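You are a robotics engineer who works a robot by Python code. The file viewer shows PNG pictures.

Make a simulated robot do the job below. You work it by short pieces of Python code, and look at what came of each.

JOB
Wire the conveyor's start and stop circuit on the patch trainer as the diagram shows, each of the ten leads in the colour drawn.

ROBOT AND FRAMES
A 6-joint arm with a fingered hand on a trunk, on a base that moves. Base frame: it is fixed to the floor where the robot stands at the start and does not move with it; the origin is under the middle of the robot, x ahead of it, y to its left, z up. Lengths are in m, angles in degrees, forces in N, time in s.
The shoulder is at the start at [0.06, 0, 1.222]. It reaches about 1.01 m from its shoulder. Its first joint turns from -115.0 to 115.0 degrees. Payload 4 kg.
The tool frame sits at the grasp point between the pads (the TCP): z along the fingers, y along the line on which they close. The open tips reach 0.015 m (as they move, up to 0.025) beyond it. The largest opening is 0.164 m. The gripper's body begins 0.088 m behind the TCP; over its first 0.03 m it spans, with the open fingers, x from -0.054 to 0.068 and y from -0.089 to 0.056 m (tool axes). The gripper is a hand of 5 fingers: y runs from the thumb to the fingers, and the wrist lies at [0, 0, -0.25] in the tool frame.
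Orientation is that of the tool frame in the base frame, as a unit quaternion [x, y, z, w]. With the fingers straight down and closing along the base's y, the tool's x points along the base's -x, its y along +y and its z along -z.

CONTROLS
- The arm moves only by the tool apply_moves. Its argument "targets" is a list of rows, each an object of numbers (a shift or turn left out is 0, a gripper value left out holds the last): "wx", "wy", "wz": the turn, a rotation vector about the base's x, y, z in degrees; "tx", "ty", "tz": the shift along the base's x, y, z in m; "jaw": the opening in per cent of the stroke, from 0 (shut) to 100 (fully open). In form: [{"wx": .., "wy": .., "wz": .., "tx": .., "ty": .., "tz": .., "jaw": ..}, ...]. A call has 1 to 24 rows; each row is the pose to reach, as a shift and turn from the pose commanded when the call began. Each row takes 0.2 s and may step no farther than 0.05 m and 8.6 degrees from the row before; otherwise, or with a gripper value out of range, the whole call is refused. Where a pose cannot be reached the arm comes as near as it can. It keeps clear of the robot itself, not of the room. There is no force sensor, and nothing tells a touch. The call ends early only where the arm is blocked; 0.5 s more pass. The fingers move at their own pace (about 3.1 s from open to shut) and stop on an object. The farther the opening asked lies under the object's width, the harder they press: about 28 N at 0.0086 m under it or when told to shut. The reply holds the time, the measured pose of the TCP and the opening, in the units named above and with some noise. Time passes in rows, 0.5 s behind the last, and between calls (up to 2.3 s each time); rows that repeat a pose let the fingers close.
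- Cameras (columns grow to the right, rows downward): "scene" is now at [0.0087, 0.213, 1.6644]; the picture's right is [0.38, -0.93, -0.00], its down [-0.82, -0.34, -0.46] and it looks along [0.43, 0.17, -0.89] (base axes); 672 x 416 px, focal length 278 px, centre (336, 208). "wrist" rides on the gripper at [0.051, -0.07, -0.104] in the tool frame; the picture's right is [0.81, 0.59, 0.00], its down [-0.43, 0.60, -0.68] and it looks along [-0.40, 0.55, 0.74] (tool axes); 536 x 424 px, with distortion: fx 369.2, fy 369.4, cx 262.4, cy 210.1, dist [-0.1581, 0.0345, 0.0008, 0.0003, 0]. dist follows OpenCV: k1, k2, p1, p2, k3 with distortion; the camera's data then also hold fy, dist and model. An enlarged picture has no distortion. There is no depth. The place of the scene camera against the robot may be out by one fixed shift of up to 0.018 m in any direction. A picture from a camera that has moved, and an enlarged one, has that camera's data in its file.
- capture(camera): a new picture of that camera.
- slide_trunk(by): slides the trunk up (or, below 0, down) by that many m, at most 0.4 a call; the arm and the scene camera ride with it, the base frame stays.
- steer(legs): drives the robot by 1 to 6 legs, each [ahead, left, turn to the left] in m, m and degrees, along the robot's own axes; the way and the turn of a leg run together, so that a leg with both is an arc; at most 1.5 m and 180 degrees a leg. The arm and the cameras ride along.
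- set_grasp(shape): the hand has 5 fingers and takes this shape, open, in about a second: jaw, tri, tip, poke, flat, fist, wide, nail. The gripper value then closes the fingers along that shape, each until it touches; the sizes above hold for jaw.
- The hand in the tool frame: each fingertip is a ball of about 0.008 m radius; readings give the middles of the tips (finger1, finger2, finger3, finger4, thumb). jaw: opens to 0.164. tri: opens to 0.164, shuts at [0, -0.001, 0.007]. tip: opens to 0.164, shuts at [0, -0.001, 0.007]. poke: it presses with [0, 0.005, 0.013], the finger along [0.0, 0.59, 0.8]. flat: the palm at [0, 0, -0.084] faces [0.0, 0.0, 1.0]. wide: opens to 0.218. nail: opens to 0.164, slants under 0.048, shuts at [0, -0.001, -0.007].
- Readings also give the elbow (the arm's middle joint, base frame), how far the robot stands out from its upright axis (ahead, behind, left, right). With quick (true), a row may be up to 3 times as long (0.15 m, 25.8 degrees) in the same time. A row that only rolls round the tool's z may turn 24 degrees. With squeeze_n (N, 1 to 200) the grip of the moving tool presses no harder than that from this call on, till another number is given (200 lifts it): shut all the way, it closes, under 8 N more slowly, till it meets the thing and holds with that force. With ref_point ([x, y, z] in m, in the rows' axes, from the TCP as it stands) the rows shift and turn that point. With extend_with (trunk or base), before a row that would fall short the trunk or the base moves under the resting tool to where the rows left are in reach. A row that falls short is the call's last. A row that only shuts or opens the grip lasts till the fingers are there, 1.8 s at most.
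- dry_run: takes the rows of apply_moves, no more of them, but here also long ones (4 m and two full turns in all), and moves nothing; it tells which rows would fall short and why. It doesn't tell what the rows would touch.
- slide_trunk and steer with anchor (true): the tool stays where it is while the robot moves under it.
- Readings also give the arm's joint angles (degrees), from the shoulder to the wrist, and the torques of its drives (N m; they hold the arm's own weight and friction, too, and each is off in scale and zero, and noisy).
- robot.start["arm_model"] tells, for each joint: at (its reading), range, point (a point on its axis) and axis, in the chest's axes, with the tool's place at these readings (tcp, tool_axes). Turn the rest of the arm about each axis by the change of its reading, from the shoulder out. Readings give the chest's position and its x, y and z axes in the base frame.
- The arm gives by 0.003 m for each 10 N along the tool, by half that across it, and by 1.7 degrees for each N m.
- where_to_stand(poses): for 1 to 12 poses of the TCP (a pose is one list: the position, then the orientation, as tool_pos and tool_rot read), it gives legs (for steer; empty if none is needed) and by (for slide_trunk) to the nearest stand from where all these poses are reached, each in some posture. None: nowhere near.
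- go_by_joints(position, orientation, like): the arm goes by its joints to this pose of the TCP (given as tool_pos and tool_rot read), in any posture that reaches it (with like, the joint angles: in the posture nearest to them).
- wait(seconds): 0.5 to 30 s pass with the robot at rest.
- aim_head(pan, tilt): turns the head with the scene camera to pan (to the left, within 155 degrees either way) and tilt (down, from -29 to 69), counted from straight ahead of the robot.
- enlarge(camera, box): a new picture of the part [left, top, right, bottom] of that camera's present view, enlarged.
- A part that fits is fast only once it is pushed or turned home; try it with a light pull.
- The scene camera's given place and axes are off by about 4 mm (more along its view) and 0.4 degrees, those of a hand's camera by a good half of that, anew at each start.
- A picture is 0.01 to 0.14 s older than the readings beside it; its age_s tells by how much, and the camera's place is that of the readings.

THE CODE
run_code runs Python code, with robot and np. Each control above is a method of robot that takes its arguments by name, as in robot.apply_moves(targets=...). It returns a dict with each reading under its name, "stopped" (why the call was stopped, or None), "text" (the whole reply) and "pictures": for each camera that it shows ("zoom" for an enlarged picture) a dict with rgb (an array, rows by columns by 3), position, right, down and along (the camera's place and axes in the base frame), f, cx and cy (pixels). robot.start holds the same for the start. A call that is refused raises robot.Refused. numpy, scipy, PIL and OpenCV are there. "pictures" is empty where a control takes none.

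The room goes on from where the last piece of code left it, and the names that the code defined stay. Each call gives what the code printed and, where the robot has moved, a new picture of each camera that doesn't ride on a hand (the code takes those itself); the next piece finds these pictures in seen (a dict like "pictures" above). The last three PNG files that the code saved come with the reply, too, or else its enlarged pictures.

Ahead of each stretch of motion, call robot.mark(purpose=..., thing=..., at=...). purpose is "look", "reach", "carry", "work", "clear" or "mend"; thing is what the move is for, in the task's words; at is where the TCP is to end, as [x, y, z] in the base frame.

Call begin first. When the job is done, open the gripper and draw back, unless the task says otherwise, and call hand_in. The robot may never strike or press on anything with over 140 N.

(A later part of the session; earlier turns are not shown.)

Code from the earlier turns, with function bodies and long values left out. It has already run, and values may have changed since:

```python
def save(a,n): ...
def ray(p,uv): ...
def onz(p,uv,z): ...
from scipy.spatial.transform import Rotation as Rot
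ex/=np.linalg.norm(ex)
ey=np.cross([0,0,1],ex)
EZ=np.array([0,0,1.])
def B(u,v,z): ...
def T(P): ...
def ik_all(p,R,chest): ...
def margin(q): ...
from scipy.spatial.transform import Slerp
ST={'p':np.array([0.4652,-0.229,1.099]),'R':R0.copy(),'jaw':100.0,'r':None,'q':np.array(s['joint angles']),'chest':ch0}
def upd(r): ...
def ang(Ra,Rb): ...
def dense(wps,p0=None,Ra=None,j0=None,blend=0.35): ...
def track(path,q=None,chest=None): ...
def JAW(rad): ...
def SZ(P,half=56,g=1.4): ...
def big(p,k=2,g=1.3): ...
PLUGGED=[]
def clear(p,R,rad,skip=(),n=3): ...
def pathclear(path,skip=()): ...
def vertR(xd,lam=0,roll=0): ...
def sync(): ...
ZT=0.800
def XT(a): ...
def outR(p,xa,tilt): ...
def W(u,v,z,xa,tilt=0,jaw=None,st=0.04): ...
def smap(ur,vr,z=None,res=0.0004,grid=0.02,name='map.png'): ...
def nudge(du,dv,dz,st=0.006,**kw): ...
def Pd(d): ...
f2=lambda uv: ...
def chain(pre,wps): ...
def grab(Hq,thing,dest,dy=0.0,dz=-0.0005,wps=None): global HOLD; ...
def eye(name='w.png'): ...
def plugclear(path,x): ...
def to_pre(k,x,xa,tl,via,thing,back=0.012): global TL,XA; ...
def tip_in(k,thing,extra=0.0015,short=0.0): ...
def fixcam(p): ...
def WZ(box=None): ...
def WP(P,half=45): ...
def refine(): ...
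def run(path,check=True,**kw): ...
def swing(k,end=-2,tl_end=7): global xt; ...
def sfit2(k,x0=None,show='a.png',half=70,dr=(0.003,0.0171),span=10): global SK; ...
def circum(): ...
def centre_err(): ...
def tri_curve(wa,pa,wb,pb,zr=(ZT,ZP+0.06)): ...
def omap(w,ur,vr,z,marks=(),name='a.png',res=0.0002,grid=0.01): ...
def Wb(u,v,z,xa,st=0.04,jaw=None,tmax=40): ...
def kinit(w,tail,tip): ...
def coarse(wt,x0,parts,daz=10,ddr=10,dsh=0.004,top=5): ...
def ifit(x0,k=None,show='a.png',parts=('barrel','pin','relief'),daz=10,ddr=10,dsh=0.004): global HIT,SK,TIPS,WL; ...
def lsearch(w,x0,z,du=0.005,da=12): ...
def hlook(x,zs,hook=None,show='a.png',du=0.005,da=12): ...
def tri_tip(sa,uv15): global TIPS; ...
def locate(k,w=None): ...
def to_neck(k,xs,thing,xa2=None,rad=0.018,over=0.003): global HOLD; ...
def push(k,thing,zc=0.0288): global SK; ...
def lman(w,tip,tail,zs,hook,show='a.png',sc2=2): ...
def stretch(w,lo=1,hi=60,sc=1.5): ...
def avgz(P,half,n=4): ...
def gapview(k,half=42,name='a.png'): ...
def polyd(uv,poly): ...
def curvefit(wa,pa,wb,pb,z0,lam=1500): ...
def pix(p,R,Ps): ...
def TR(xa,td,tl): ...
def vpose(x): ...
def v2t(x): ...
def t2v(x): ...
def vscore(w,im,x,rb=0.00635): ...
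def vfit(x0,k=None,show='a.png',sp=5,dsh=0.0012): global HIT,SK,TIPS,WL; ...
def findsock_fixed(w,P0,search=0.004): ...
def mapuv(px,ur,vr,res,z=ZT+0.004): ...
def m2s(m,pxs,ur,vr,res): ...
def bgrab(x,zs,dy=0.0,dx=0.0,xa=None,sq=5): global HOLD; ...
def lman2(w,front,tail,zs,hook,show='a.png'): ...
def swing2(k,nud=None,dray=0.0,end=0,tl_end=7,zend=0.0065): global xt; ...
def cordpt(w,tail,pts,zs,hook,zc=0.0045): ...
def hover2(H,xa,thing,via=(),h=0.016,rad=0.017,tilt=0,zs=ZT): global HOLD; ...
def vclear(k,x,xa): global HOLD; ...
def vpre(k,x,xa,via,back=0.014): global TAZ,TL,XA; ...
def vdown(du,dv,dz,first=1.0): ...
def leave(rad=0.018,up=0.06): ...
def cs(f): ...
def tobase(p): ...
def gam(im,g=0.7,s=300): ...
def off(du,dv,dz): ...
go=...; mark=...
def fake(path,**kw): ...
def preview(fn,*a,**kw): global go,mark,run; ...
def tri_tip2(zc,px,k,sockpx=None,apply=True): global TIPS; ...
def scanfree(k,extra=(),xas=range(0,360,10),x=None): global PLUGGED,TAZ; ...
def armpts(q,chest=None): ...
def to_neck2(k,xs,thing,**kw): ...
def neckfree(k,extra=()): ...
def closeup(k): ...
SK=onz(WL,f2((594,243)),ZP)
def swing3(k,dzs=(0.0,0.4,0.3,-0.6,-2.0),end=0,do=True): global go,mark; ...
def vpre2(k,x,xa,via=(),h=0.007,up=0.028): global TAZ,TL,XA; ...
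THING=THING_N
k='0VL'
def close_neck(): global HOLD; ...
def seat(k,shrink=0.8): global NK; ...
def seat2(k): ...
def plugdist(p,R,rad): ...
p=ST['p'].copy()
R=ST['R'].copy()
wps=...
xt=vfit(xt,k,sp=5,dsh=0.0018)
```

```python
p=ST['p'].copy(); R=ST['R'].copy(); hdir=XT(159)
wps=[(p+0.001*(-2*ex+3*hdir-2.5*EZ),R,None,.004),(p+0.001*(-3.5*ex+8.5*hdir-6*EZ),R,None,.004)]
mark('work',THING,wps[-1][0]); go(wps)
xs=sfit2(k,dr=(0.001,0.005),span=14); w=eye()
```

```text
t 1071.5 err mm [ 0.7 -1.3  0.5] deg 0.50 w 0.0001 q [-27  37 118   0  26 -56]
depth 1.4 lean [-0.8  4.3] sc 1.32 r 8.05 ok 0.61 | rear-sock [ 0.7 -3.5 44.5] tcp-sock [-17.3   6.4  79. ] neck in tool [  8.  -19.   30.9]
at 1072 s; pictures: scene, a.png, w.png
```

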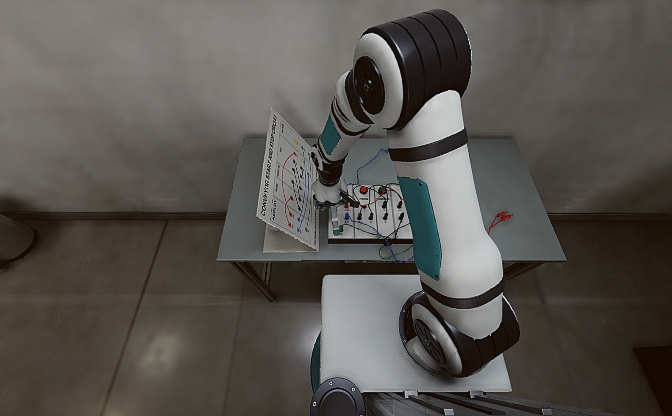

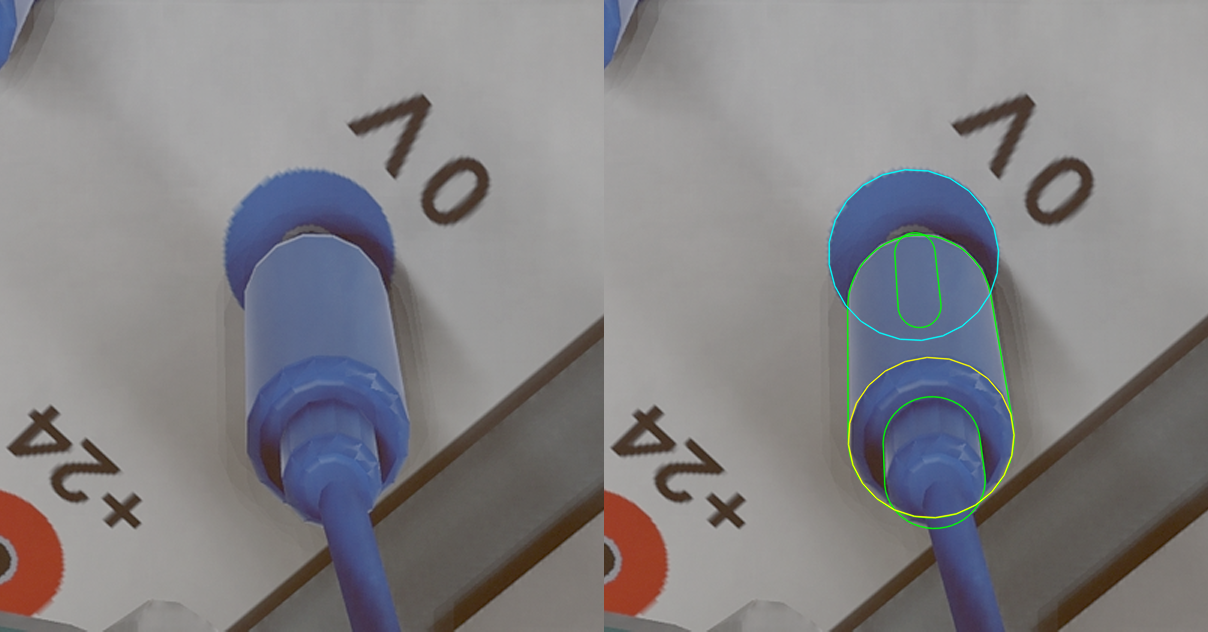

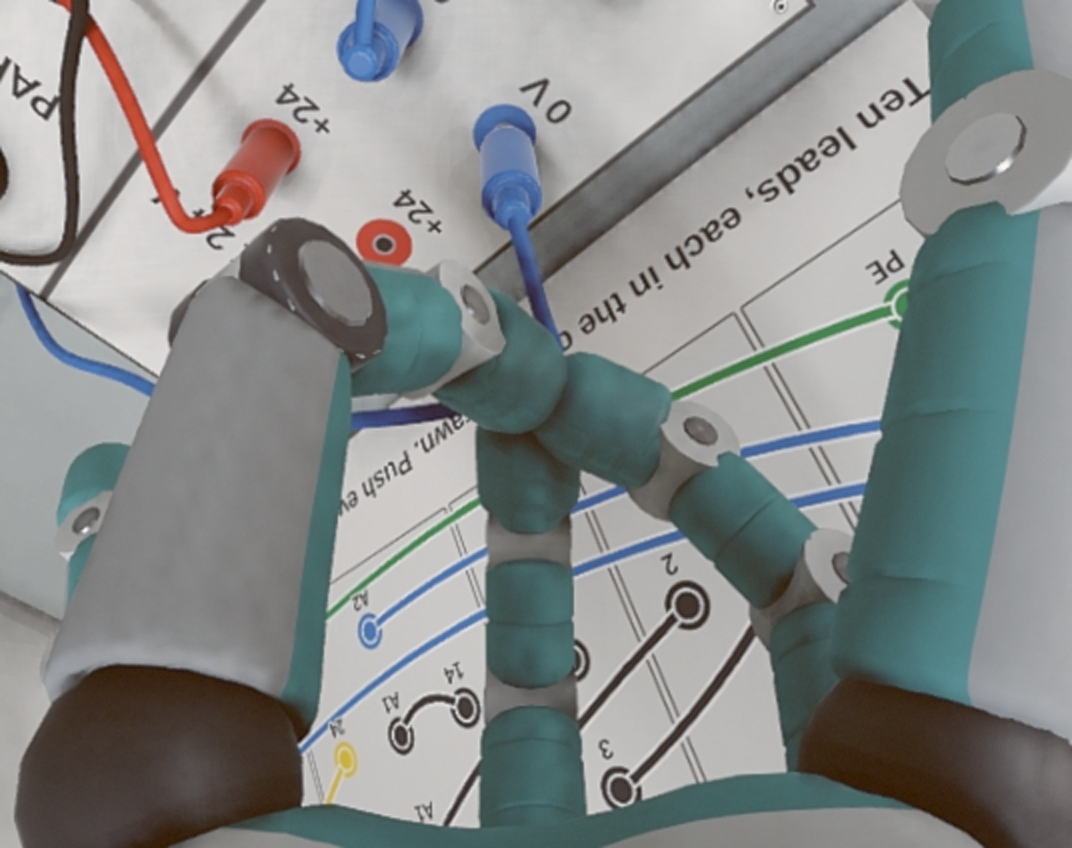

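```python
p=ST['p'].copy(); R=ST['R'].copy()
wps=[(p+0.001*(-4.5*ex+3.8*ey-4*EZ),R,None,.004),(p+0.001*(-8*ex+7.2*ey-9*EZ),R,None,.004)]
go(wps)
xs=sfit2(k,dr=(0.001,0.005),span=14); w=eye()
```

```text
t 1073.1 err mm [-1.8 -0.5  1.3] deg 0.62 w 0.0001 q [-28  39 115   0  26 -56]
depth 2.0 lean [3.6 3.6] sc 1.28 r 8.11 ok 0.65 | rear-sock [-2.9 -2.9 43.8] tcp-sock [-26.9  13.8  70.8] neck in tool [ 14.  -25.3  23.6]
at 1073 s; pictures: scene, a.png, w.png
```

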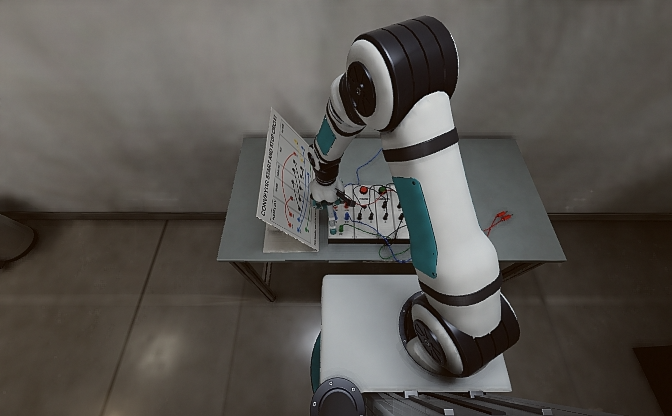

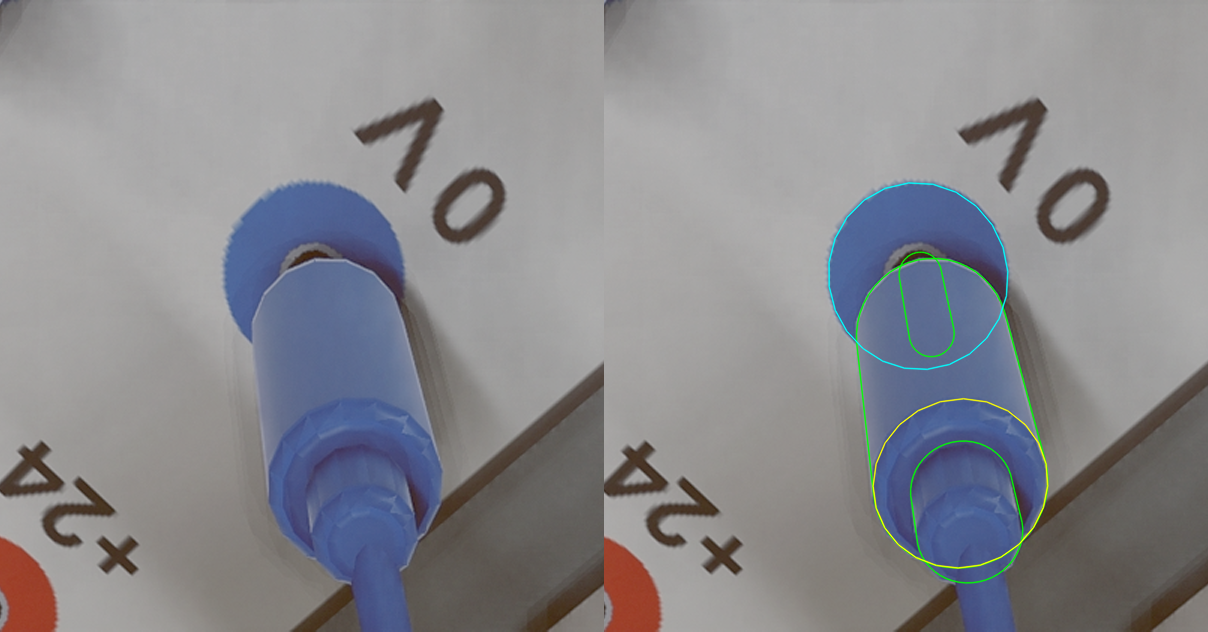

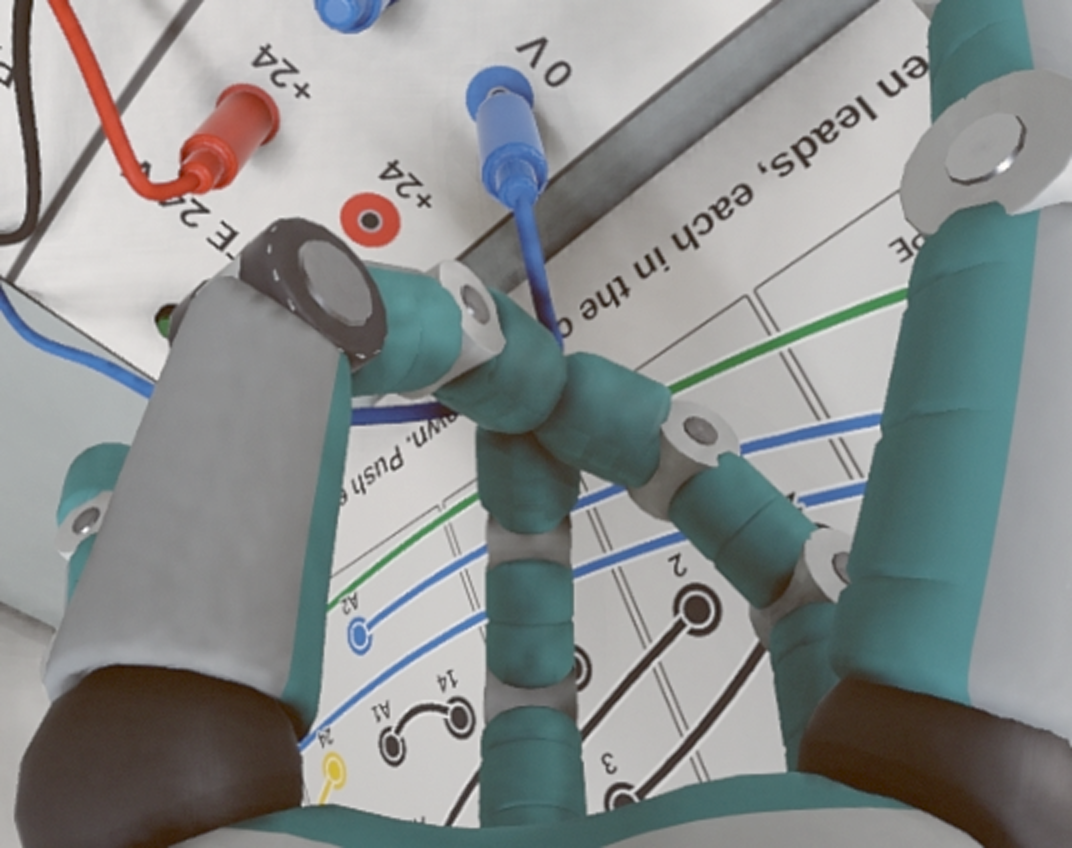

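```python
p=ST['p'].copy(); R=ST['R'].copy()
wps=[(p+0.001*(-0.3*ex+4.2*ey-5.5*EZ),R,None,.004),(p+0.001*(0.3*ex+8.0*ey-12*EZ),R,None,.004)]
print(pathclear(dense(wps)))
go(wps)
xs=sfit2(k,dr=(0.001,0.005),span=14); w=eye()
z_=SZ(B(0.03,0.05,0.87),56); save(big(z_,2,1.6),'b.png')
```

```text
[((0.0251, 'plug PEL', 'tip-18'), 3), ((0.0277, 'plug PEL', 'tip-18'), 2)]
t 1074.4 err mm [ 0.3 -0.1  0.9] deg 0.61 w 0.0001 q [-27  41 114   0  25 -56]
depth 2.4 lean [1.5 2.3] sc 1.39 r 8.10 ok 0.67 | rear-sock [-1.2 -1.9 43.6] tcp-sock [-25.7  21.9  58.4] neck in tool [ 21.  -26.9  11.4]
at 1075 s; pictures: scene, a.png, w.png, b.png
```

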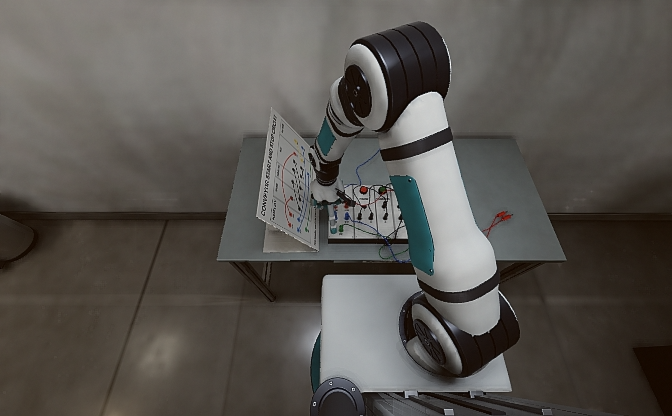

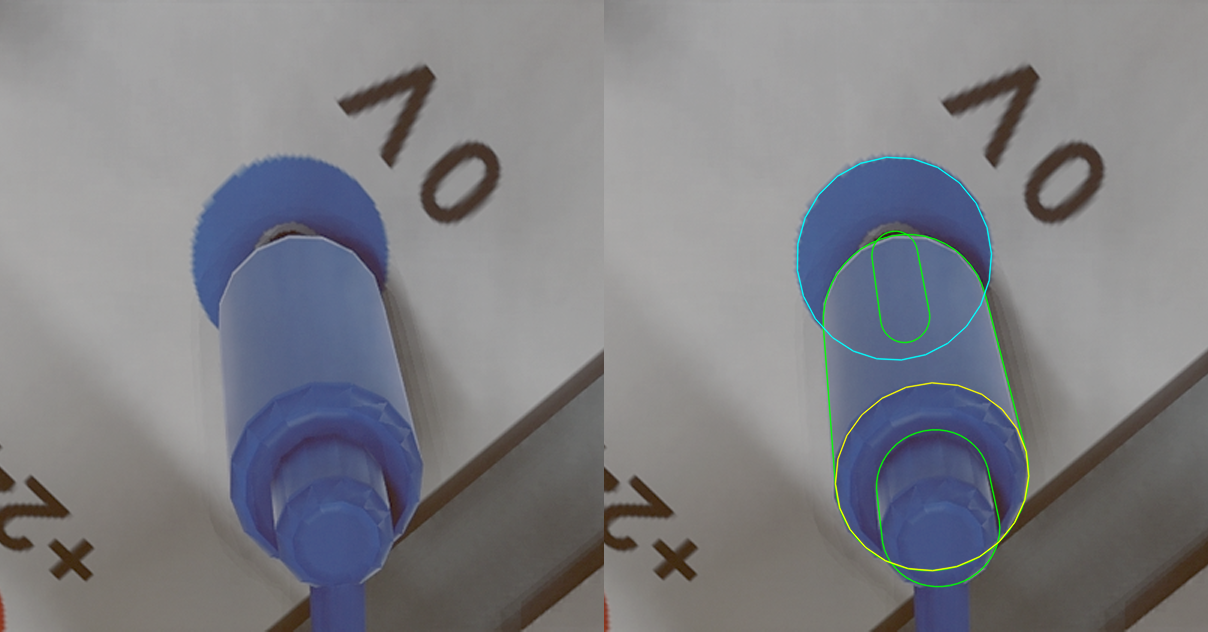

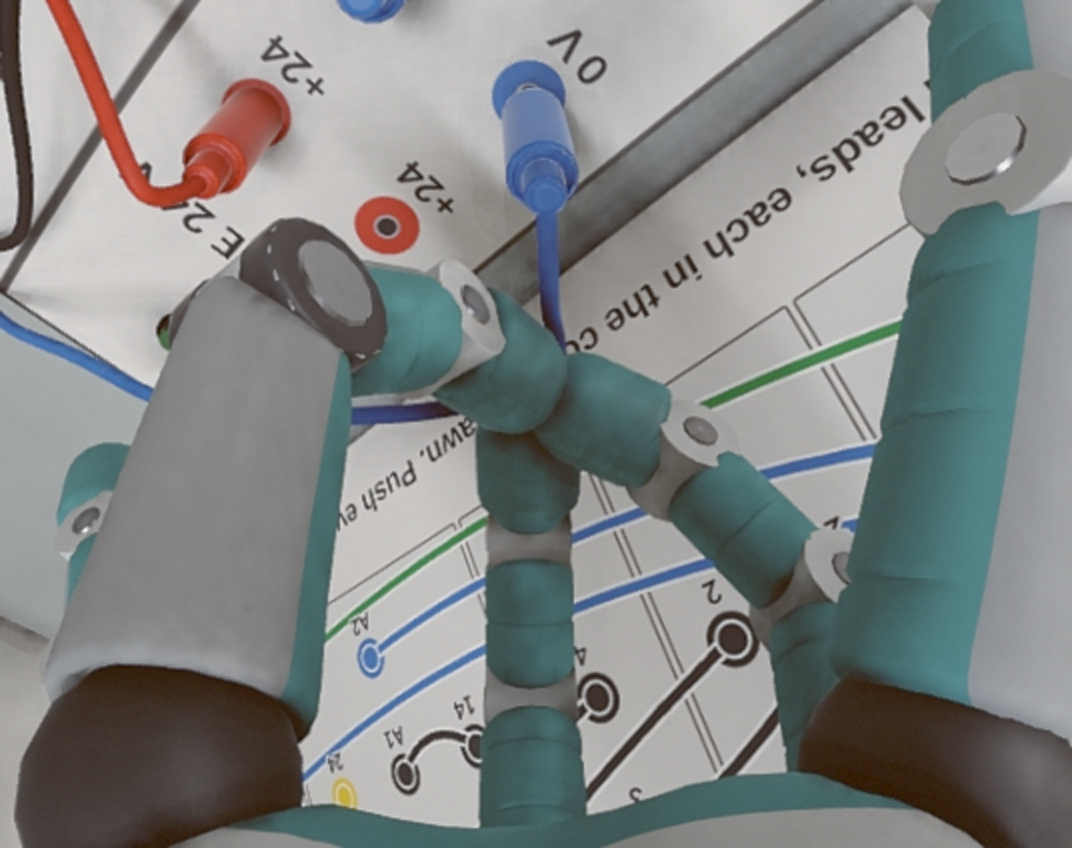

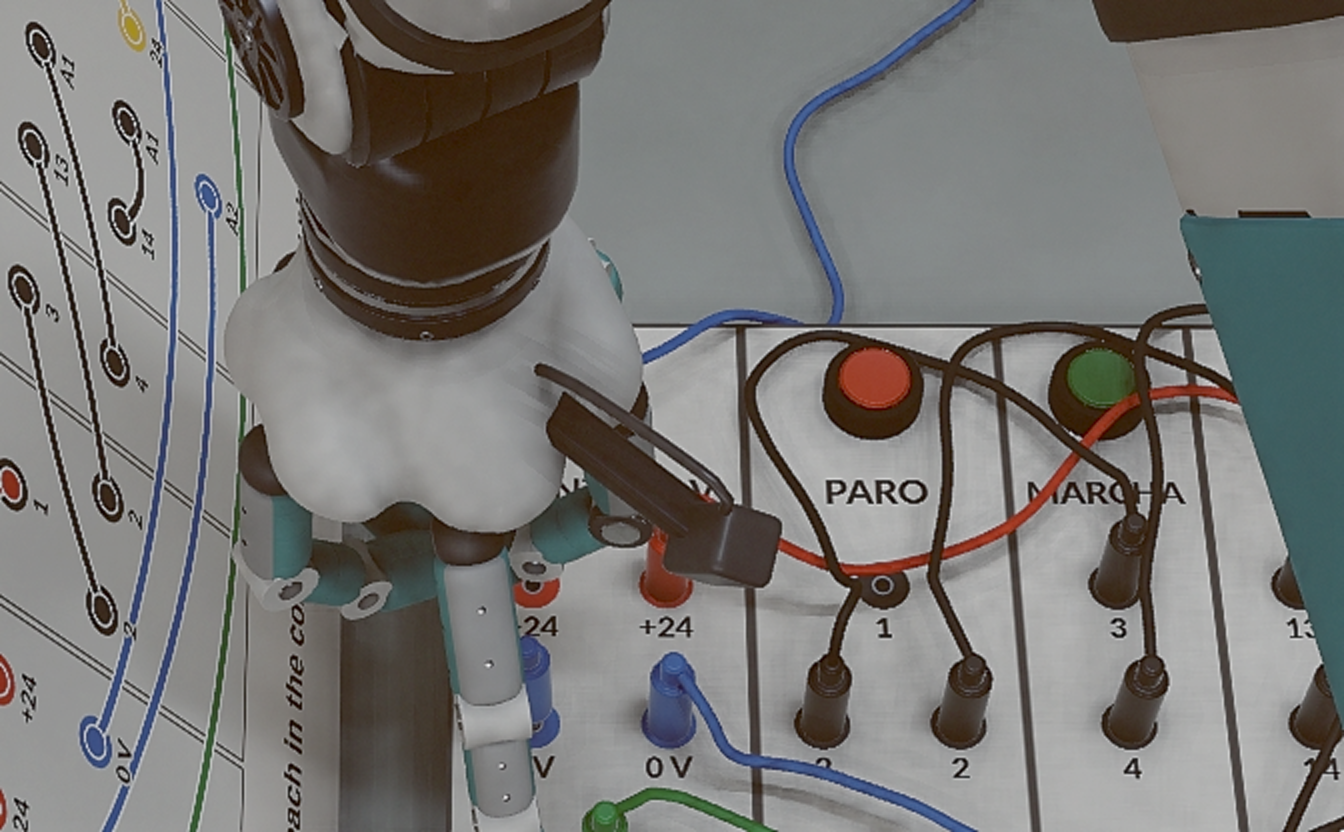

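```python
p=ST['p'].copy(); R=ST['R'].copy()
go([(p+0.001*(1.5*ex+4.0*ey-7.5*EZ),R,None,.004)])
xs=sfit2(k,dr=(0.001,0.005),span=14,show=None)
def to_neck3(k,xa0,xa2,rad=0.020,rad2=0.018,up=0.055,zend=0.0478,bias=(0,0)):
    p0=ST['p'].copy(); R0=ST['R'].copy(); off=p0-ST['pm']; pe=SK+off+zend*EZ+0.001*(bias[0]*ex+bias[1]*ey); zt=max(p0[2],SK[2]+up+off[2])
    sl=Slerp([0,1],Rot.from_matrix([R0,vertR(XT(xa2))])); n=max(4,int(np.ceil(ang(R0,vertR(XT(xa2)))/8.2)))
    out=[(p0,R0,JAW(rad))]
    for i in range(1,n+1):
        f=i/n; g=((i-0.7)/(n-0.7)); q_=p0+(pe-p0)*g; q_[2]=zt if f<0.6 else zt+(pe[2]-zt)*((f-0.55)/0.45)
        out.append((q_,sl(f).as_matrix(),JAW(rad if f<0.9 else rad2)))
    print([np.round((T(e[0])-T(SK))*1000,1).tolist() for e in out],pathclear(out,skip=('bench',)))
    return out
HOLD=False
pth=to_neck3(k,264,294,rad=0.020,rad2=0.020,bias=(-1.5,1.5))
if np.hypot(*xs[1:])<7:
    mark('reach',THING,pth[-1][0]); run(pth)
    xs=sfit2(k,dr=(0.001,0.006),span=14); w=eye()
else: HOLD=True
```

```text
t 1075.6 err mm [ 0.2 -0.9  0. ] deg 0.59 w 0.0001 q [-27  43 113   0  25 -57]
depth 1.3 lean [0.1 0.9] sc 1.41 r 8.11 ok 0.67 | rear-sock [-0.1 -0.7 44.7] tcp-sock [-23.1  26.1  50. ] neck in tool [ 24.1 -25.8   1.9]
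[[-23.3, 27.0, 50.0], [-21.3, 24.7, 55.0], [-14.8, 17.3, 55.0], [-8.2, 9.8, 51.8], [-1.7, 2.4, 47.8]] [((0.0137, 'plug 0VR', 'f270'), 4), ((0.0218, 'plug 0VR', 'f270'), 3)]
t 1078.2 err mm [-0.7 -1.5 -0.9] deg 0.33 w 0.0233 q [-26  41 119   0  21 -88]
depth 1.8 lean [ 1.3 -4.9] sc 1.15 r 8.05 ok 0.72 | rear-sock [-1.  4. 44.] tcp-sock [-3.  -0.3 46.8] neck in tool [-3.4 -3.6 -0.9]
at 1078 s; pictures: scene, a.png, w.png
```

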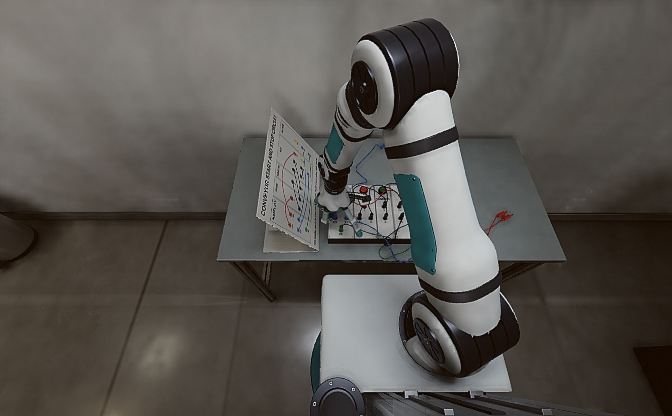

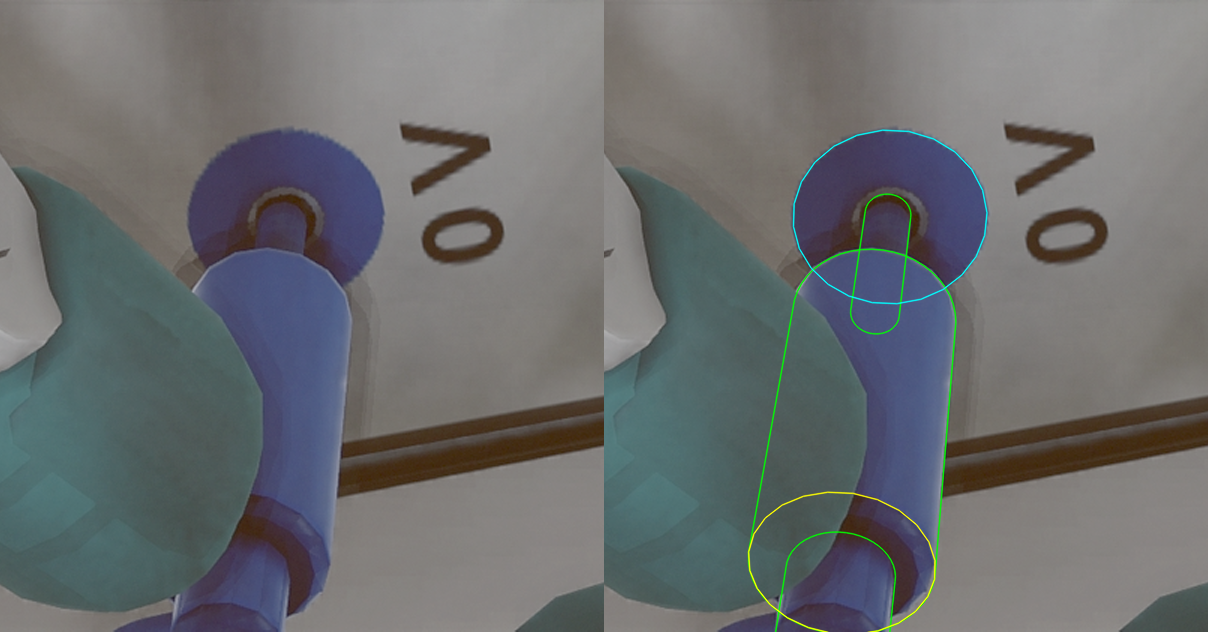

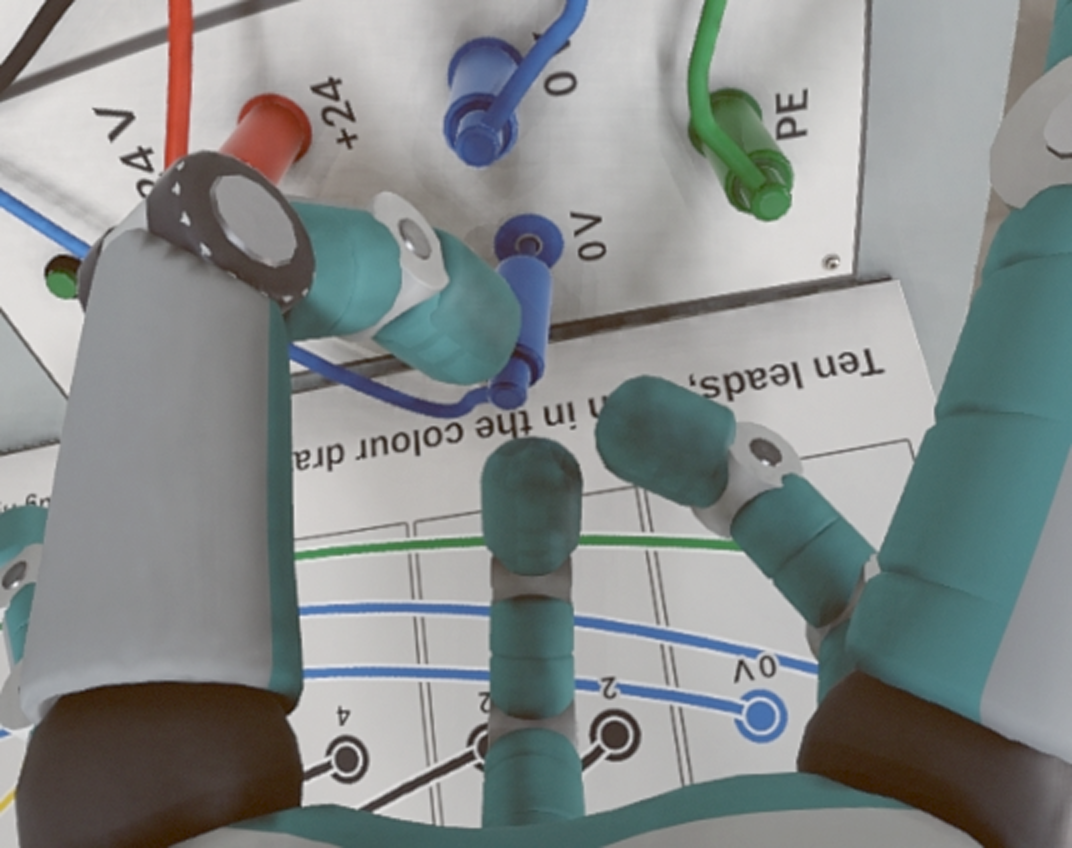

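```python
XA=294
seat(k,shrink=0.9)
```

```text
t 1079.3 err mm [ 0.2 -0.7  1.4] deg 0.33 w 0.0002 q [-25  41 118   0  21 -89]
cup [-0.3  1.5] r 8.5 z -5.3 off socket [-1.8  4.1] height 49.4
cup [-0.3  1.5] r 8.5 z -5.3 off socket [-1.8  4.1] height 49.4
t 1081.0 err mm [-0.4 -0.5  7. ] deg 0.27 w 0.0002 q [-25  42 118   1  20 -89]
cup [0.1 2.2] r 8.8 z -6.4 off socket [-1.1 -0.4] height 35.8
[-0.7  0.6  0. ] 0.008112610061446653 0.6388888888888888
at 1081 s; pictures: scene, a.png
```

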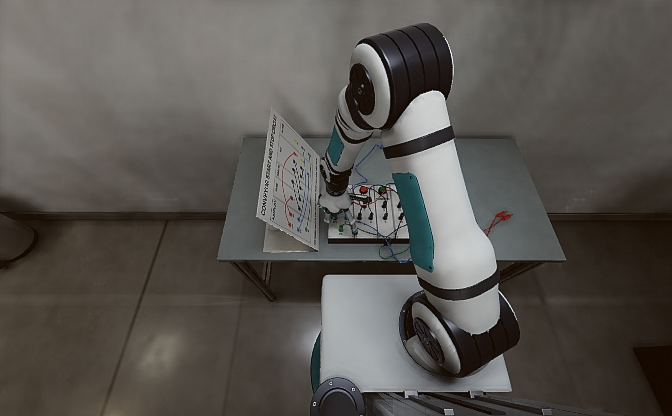

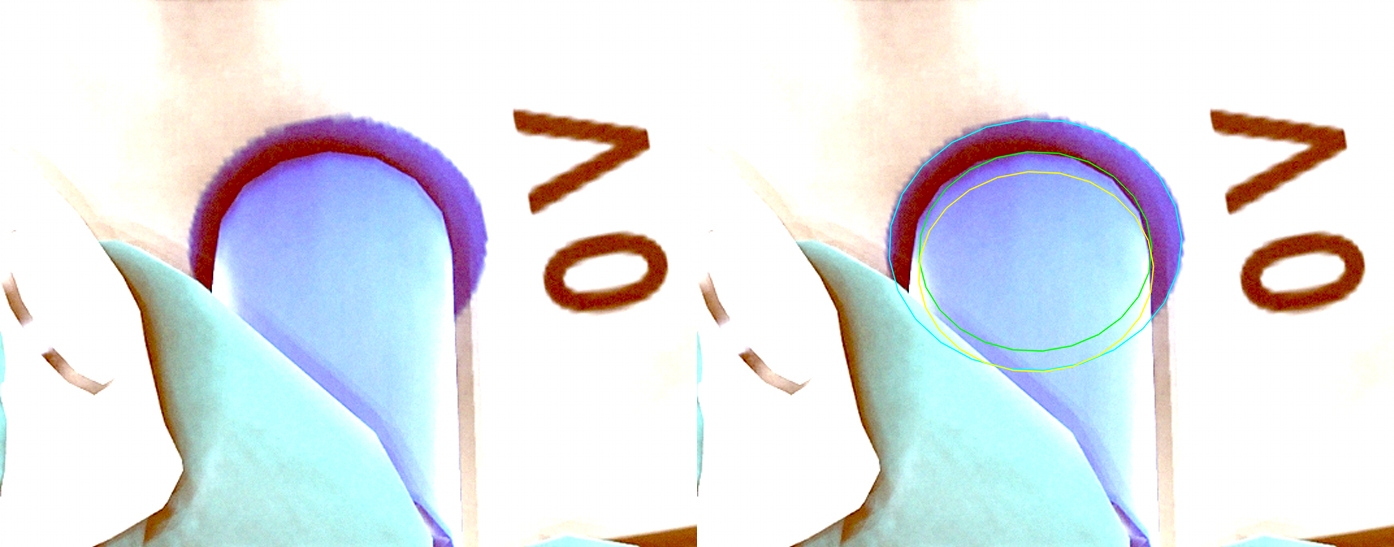

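```python
PLUGGED.append('0VL')
m=smap((0.02,0.34),(0.08,0.375),res=0.0003,z=ZT+0.005)
scanfree('A2'); neckfree('A2')
```

```text
A2 () [(20, 12.5), (30, 13.3), (40, 2.3), (120, 4.5), (150, 4.3), (160, 5.9), (170, 9.5), (180, 14.3), (210, 3.7), (230, 3.6), (240, 7.3), (250, 10.6), (300, 4.1), (330, 3.6)]
neck A2 () [(5, 5.5), (10, 6.4), (15, 10.7), (20, 12.5), (25, 14.2), (30, 16.2), (35, 9.9), (60, 4.6), (85, 3.9), (110, 10.8), (115, 13.5), (120, 12.9), (125, 6.9), (145, 4.2), (150, 7.8), (155, 8.5), (160, 9.8), (165, 11.5), (170, 13.3), (175, 15.1), (180, 16.7), (185, 9.8), (210, 7.6), (215, 7.5), (220, 5.8), (225, 6.0), (230, 9.2), (235, 10.8), (240, 12.7), (245, 14.4), (250, 11.6), (255, 3.6), (275, 3.1), (300, 3.7), (325, 9.2), (330, 8.3)]
at 1081 s; pictures: map.png
```

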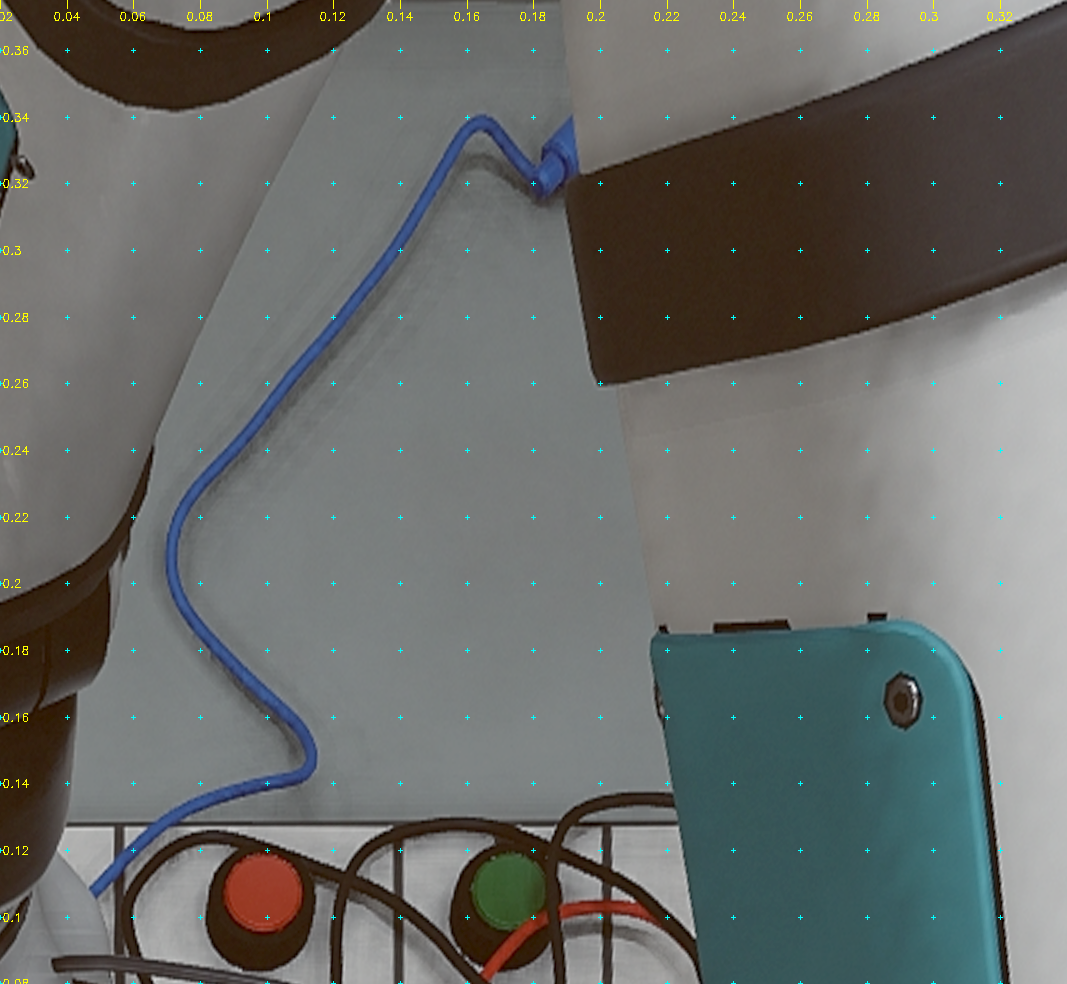

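```python
HOLD=False
pre=leave()
H=B(0.135,0.293,ZT+0.003)
path=chain(pre,[W(0.03,0.08,0.97,262,jaw=JAW(0.017)),W(0.12,0.24,0.94,222),W(0.135,0.291,0.885,215,st=0.03)])
print(len(path),track(path)[1:],pathclear(path[3:]),clear(H,outR(H,215,0),0.017,skip=('bench',)))
ch_=(ST['chest'][0]-0.06*EZ,ST['chest'][1]); print([margin(q) for q in ik_all(H,outR(H,215,0),ch_)])
mark('clear',THING,path[4][0]); run(path[:5])
mark('mend',THING,H); run(path[5:])
r=robot.slide_trunk(by=-0.06); upd(r); sync(); print(T(ST['pm']),T(ST['chest'][0]))
w=WZ(); save(big(w,2,1.7),'w.png')
```

```text
18 (np.float64(11.92557732545643), np.float64(19.445653928773858)) [((0.0062, 'plug 0VL', 'tip54'), 0), ((0.0207, 'plug 0VL', 'tip54'), 1)] [(0.027, 'wall', 'f126'), (0.0896, 'box', 'tip-18'), (0.1083, 'paro', 'tip-18')]
[np.float64(19.07517556667154), np.float64(-15.939042344697327)]
t 1082.5 err mm [ 0.3 -2.   0.3] deg 0.35 w 0.0194 q [-25  37 120   0  23 -89]
t 1085.7 err mm [-2.7 -0.6 -0.2] deg 0.20 w 0.0182 q [ -4  78  41   0  61 -31]
[0.1326 0.2904 0.8238] [ 0.1778 -0.492   1.2026]
at 1087 s; pictures: scene, w.png
```

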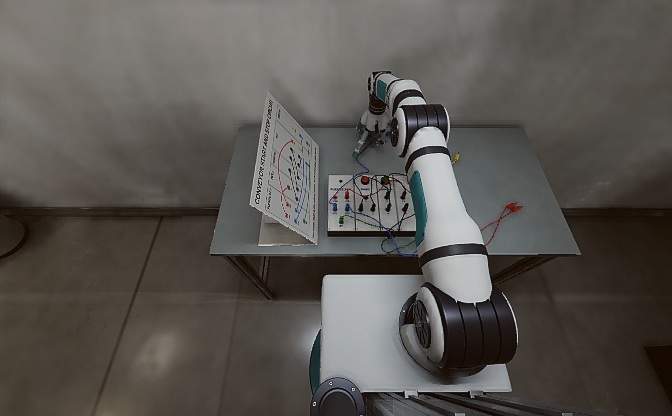

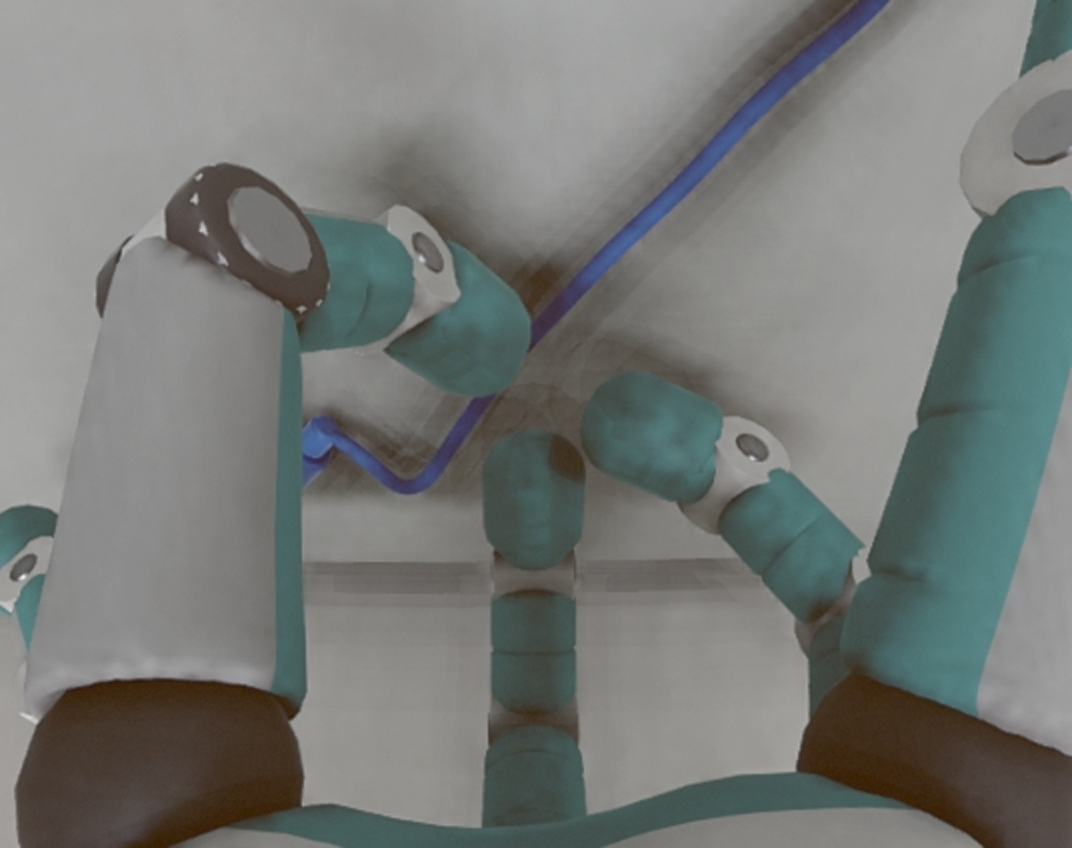

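```python
for px in [(640,225),(585,280),(535,337),(480,402),(440,458),(412,487)]: print(np.round(1000*ST['Rm'].T@(onz(w,f2(px),ZT+0.005)-ST['pm']),1))
Hm=onz(w,f2((545,325)),ZT+0.005); Hm[2]=ZT+0.003
grab(Hm,THING,B(0.13,0.21,0.812),wps=[W(0.15,0.283,0.90,215,st=0.025),W(0.21,0.275,0.955,212,st=0.02)])
w=eye()
z_=SZ(B(0.21,0.27,0.88),40); save(big(z_,1.5,1.6),'a.png')
```

```text
[29.1 -7.5 18.8]
[14.3 -3.4 18.8]
[-1.6  2.2 18.8]
[-21.8   9.7  18.8]
[-40.7  18.1  18.8]
[-53.1  22.   18.8]
t 1089.3 err mm [0.2 1.  1.2] deg 0.10 w 0.0001 q [ -4  80  39   0  60 -31]
tips r [119.    8.7   7.2 120.    9.4] az [ -18.2   47.3  137.8 -162.1  -93.7] z [-11.2  -4.   -4.  -10.8  -3.7] tcp [0.1308 0.2911 0.8037] tq [-0.88, -41.83, -0.11, -10.17]
t 1092.4 err mm [-1.2 -0.   0.4] deg 0.33 w 0.0001 q [  3  60  55   0  65 -34]
at 1095 s; pictures: scene, w.png, a.png
```

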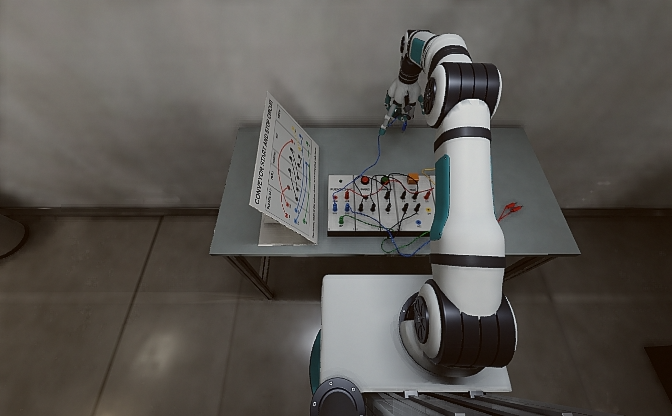

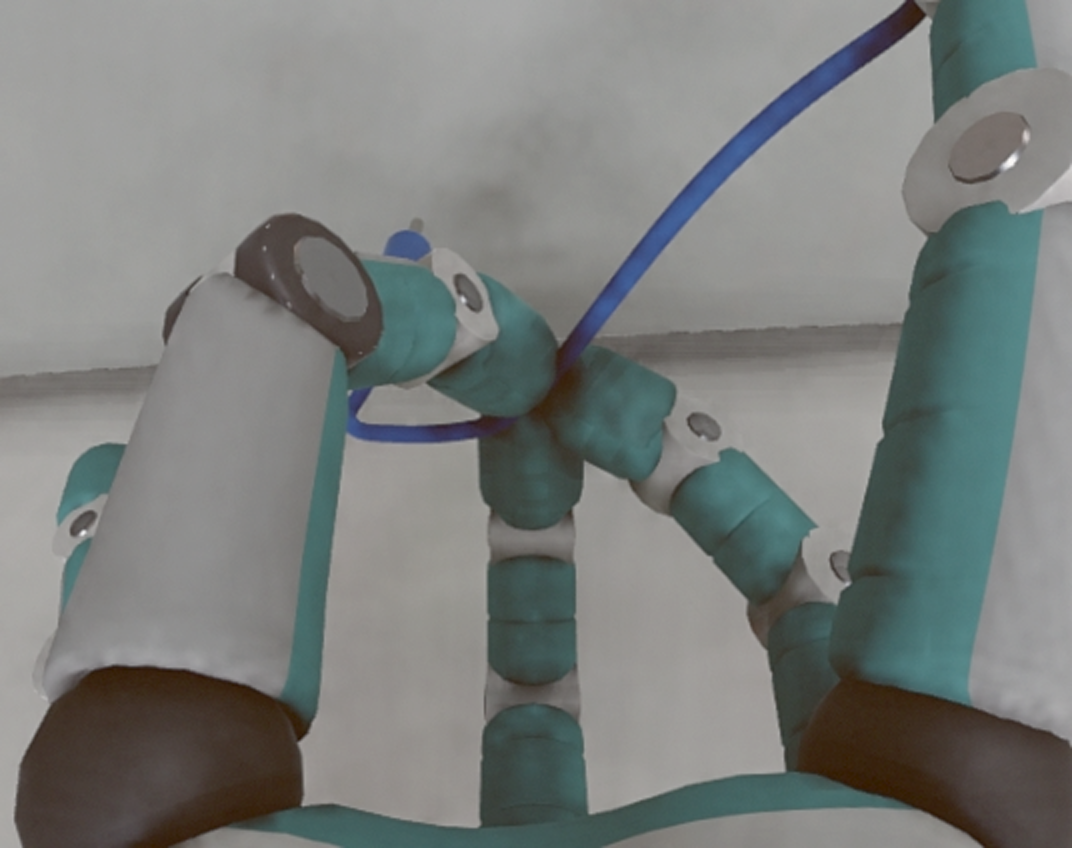

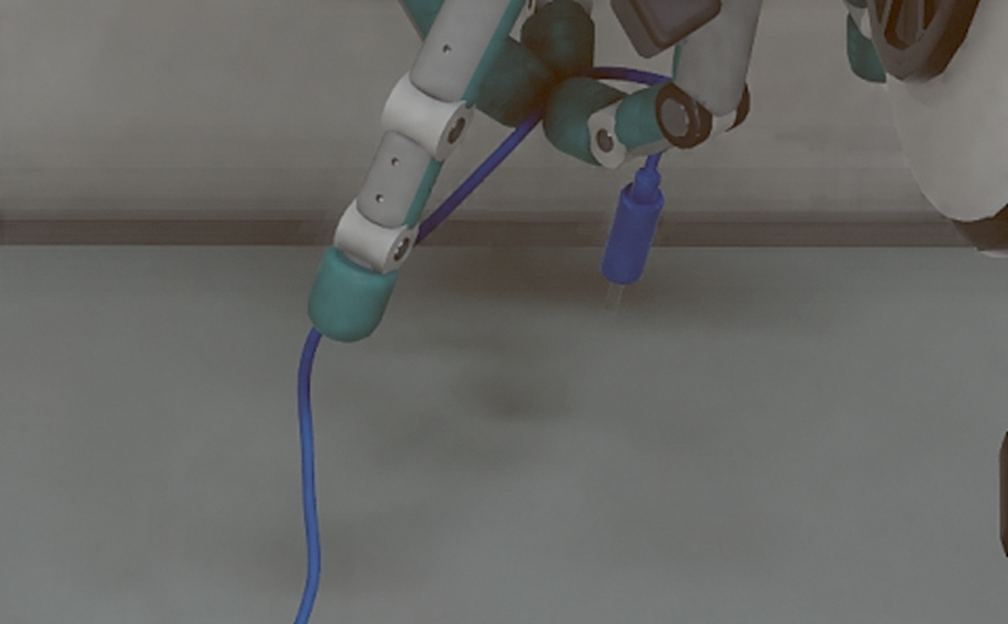

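```python
wb_=tobase(w)
o1,d1=ray(z_,(612/1.5,308/1.5)); o2,d2=ray(wb_,f2((417,222)))
t_,*_=np.linalg.lstsq(np.c_[d1,-d2],o2-o1,rcond=None); tipP=(o1+t_[0]*d1+o2+t_[1]*d2)/2; print(np.round(T(tipP),4),np.linalg.norm(o1+t_[0]*d1-o2-t_[1]*d2),np.round(T(ST['pm']),4))
dz=tipP[2]-ZT; z0=ST['pm'][2]-dz; print(z0)
```

```text
[0.2442 0.284  0.8681] 0.0037171988975480547 [0.2088 0.275  0.9554]
0.8872228488761535
at 1095 s; pictures: none, as the robot has not moved
```

```python
wps=[W(0.207,0.273,0.891,212,st=0.025),W(0.175,0.25,0.873,210,st=0.014),W(0.15,0.228,0.846,208,st=0.014),W(0.128,0.209,0.812,206,st=0.014)]
path=dense(wps); print(len(path),pathclear(path,skip=('bench',)))
mark('mend',THING,wps[-1][0]); run(path)
w=eye()
z_=SZ(B(0.19,0.25,0.81),40); save(big(z_,1.5,1.6),'a.png')
```

```text
12 [((0.0337, 'box', 'tip-18'), 11), ((0.0389, 'box', 'tip-18'), 10)]
t 1098.3 err mm [ 0.7 -1.3 -0.3] deg 0.34 w 0.0001 q [ -4  63  72   0  45 -22]
at 1098 s; pictures: scene, w.png, a.png
```

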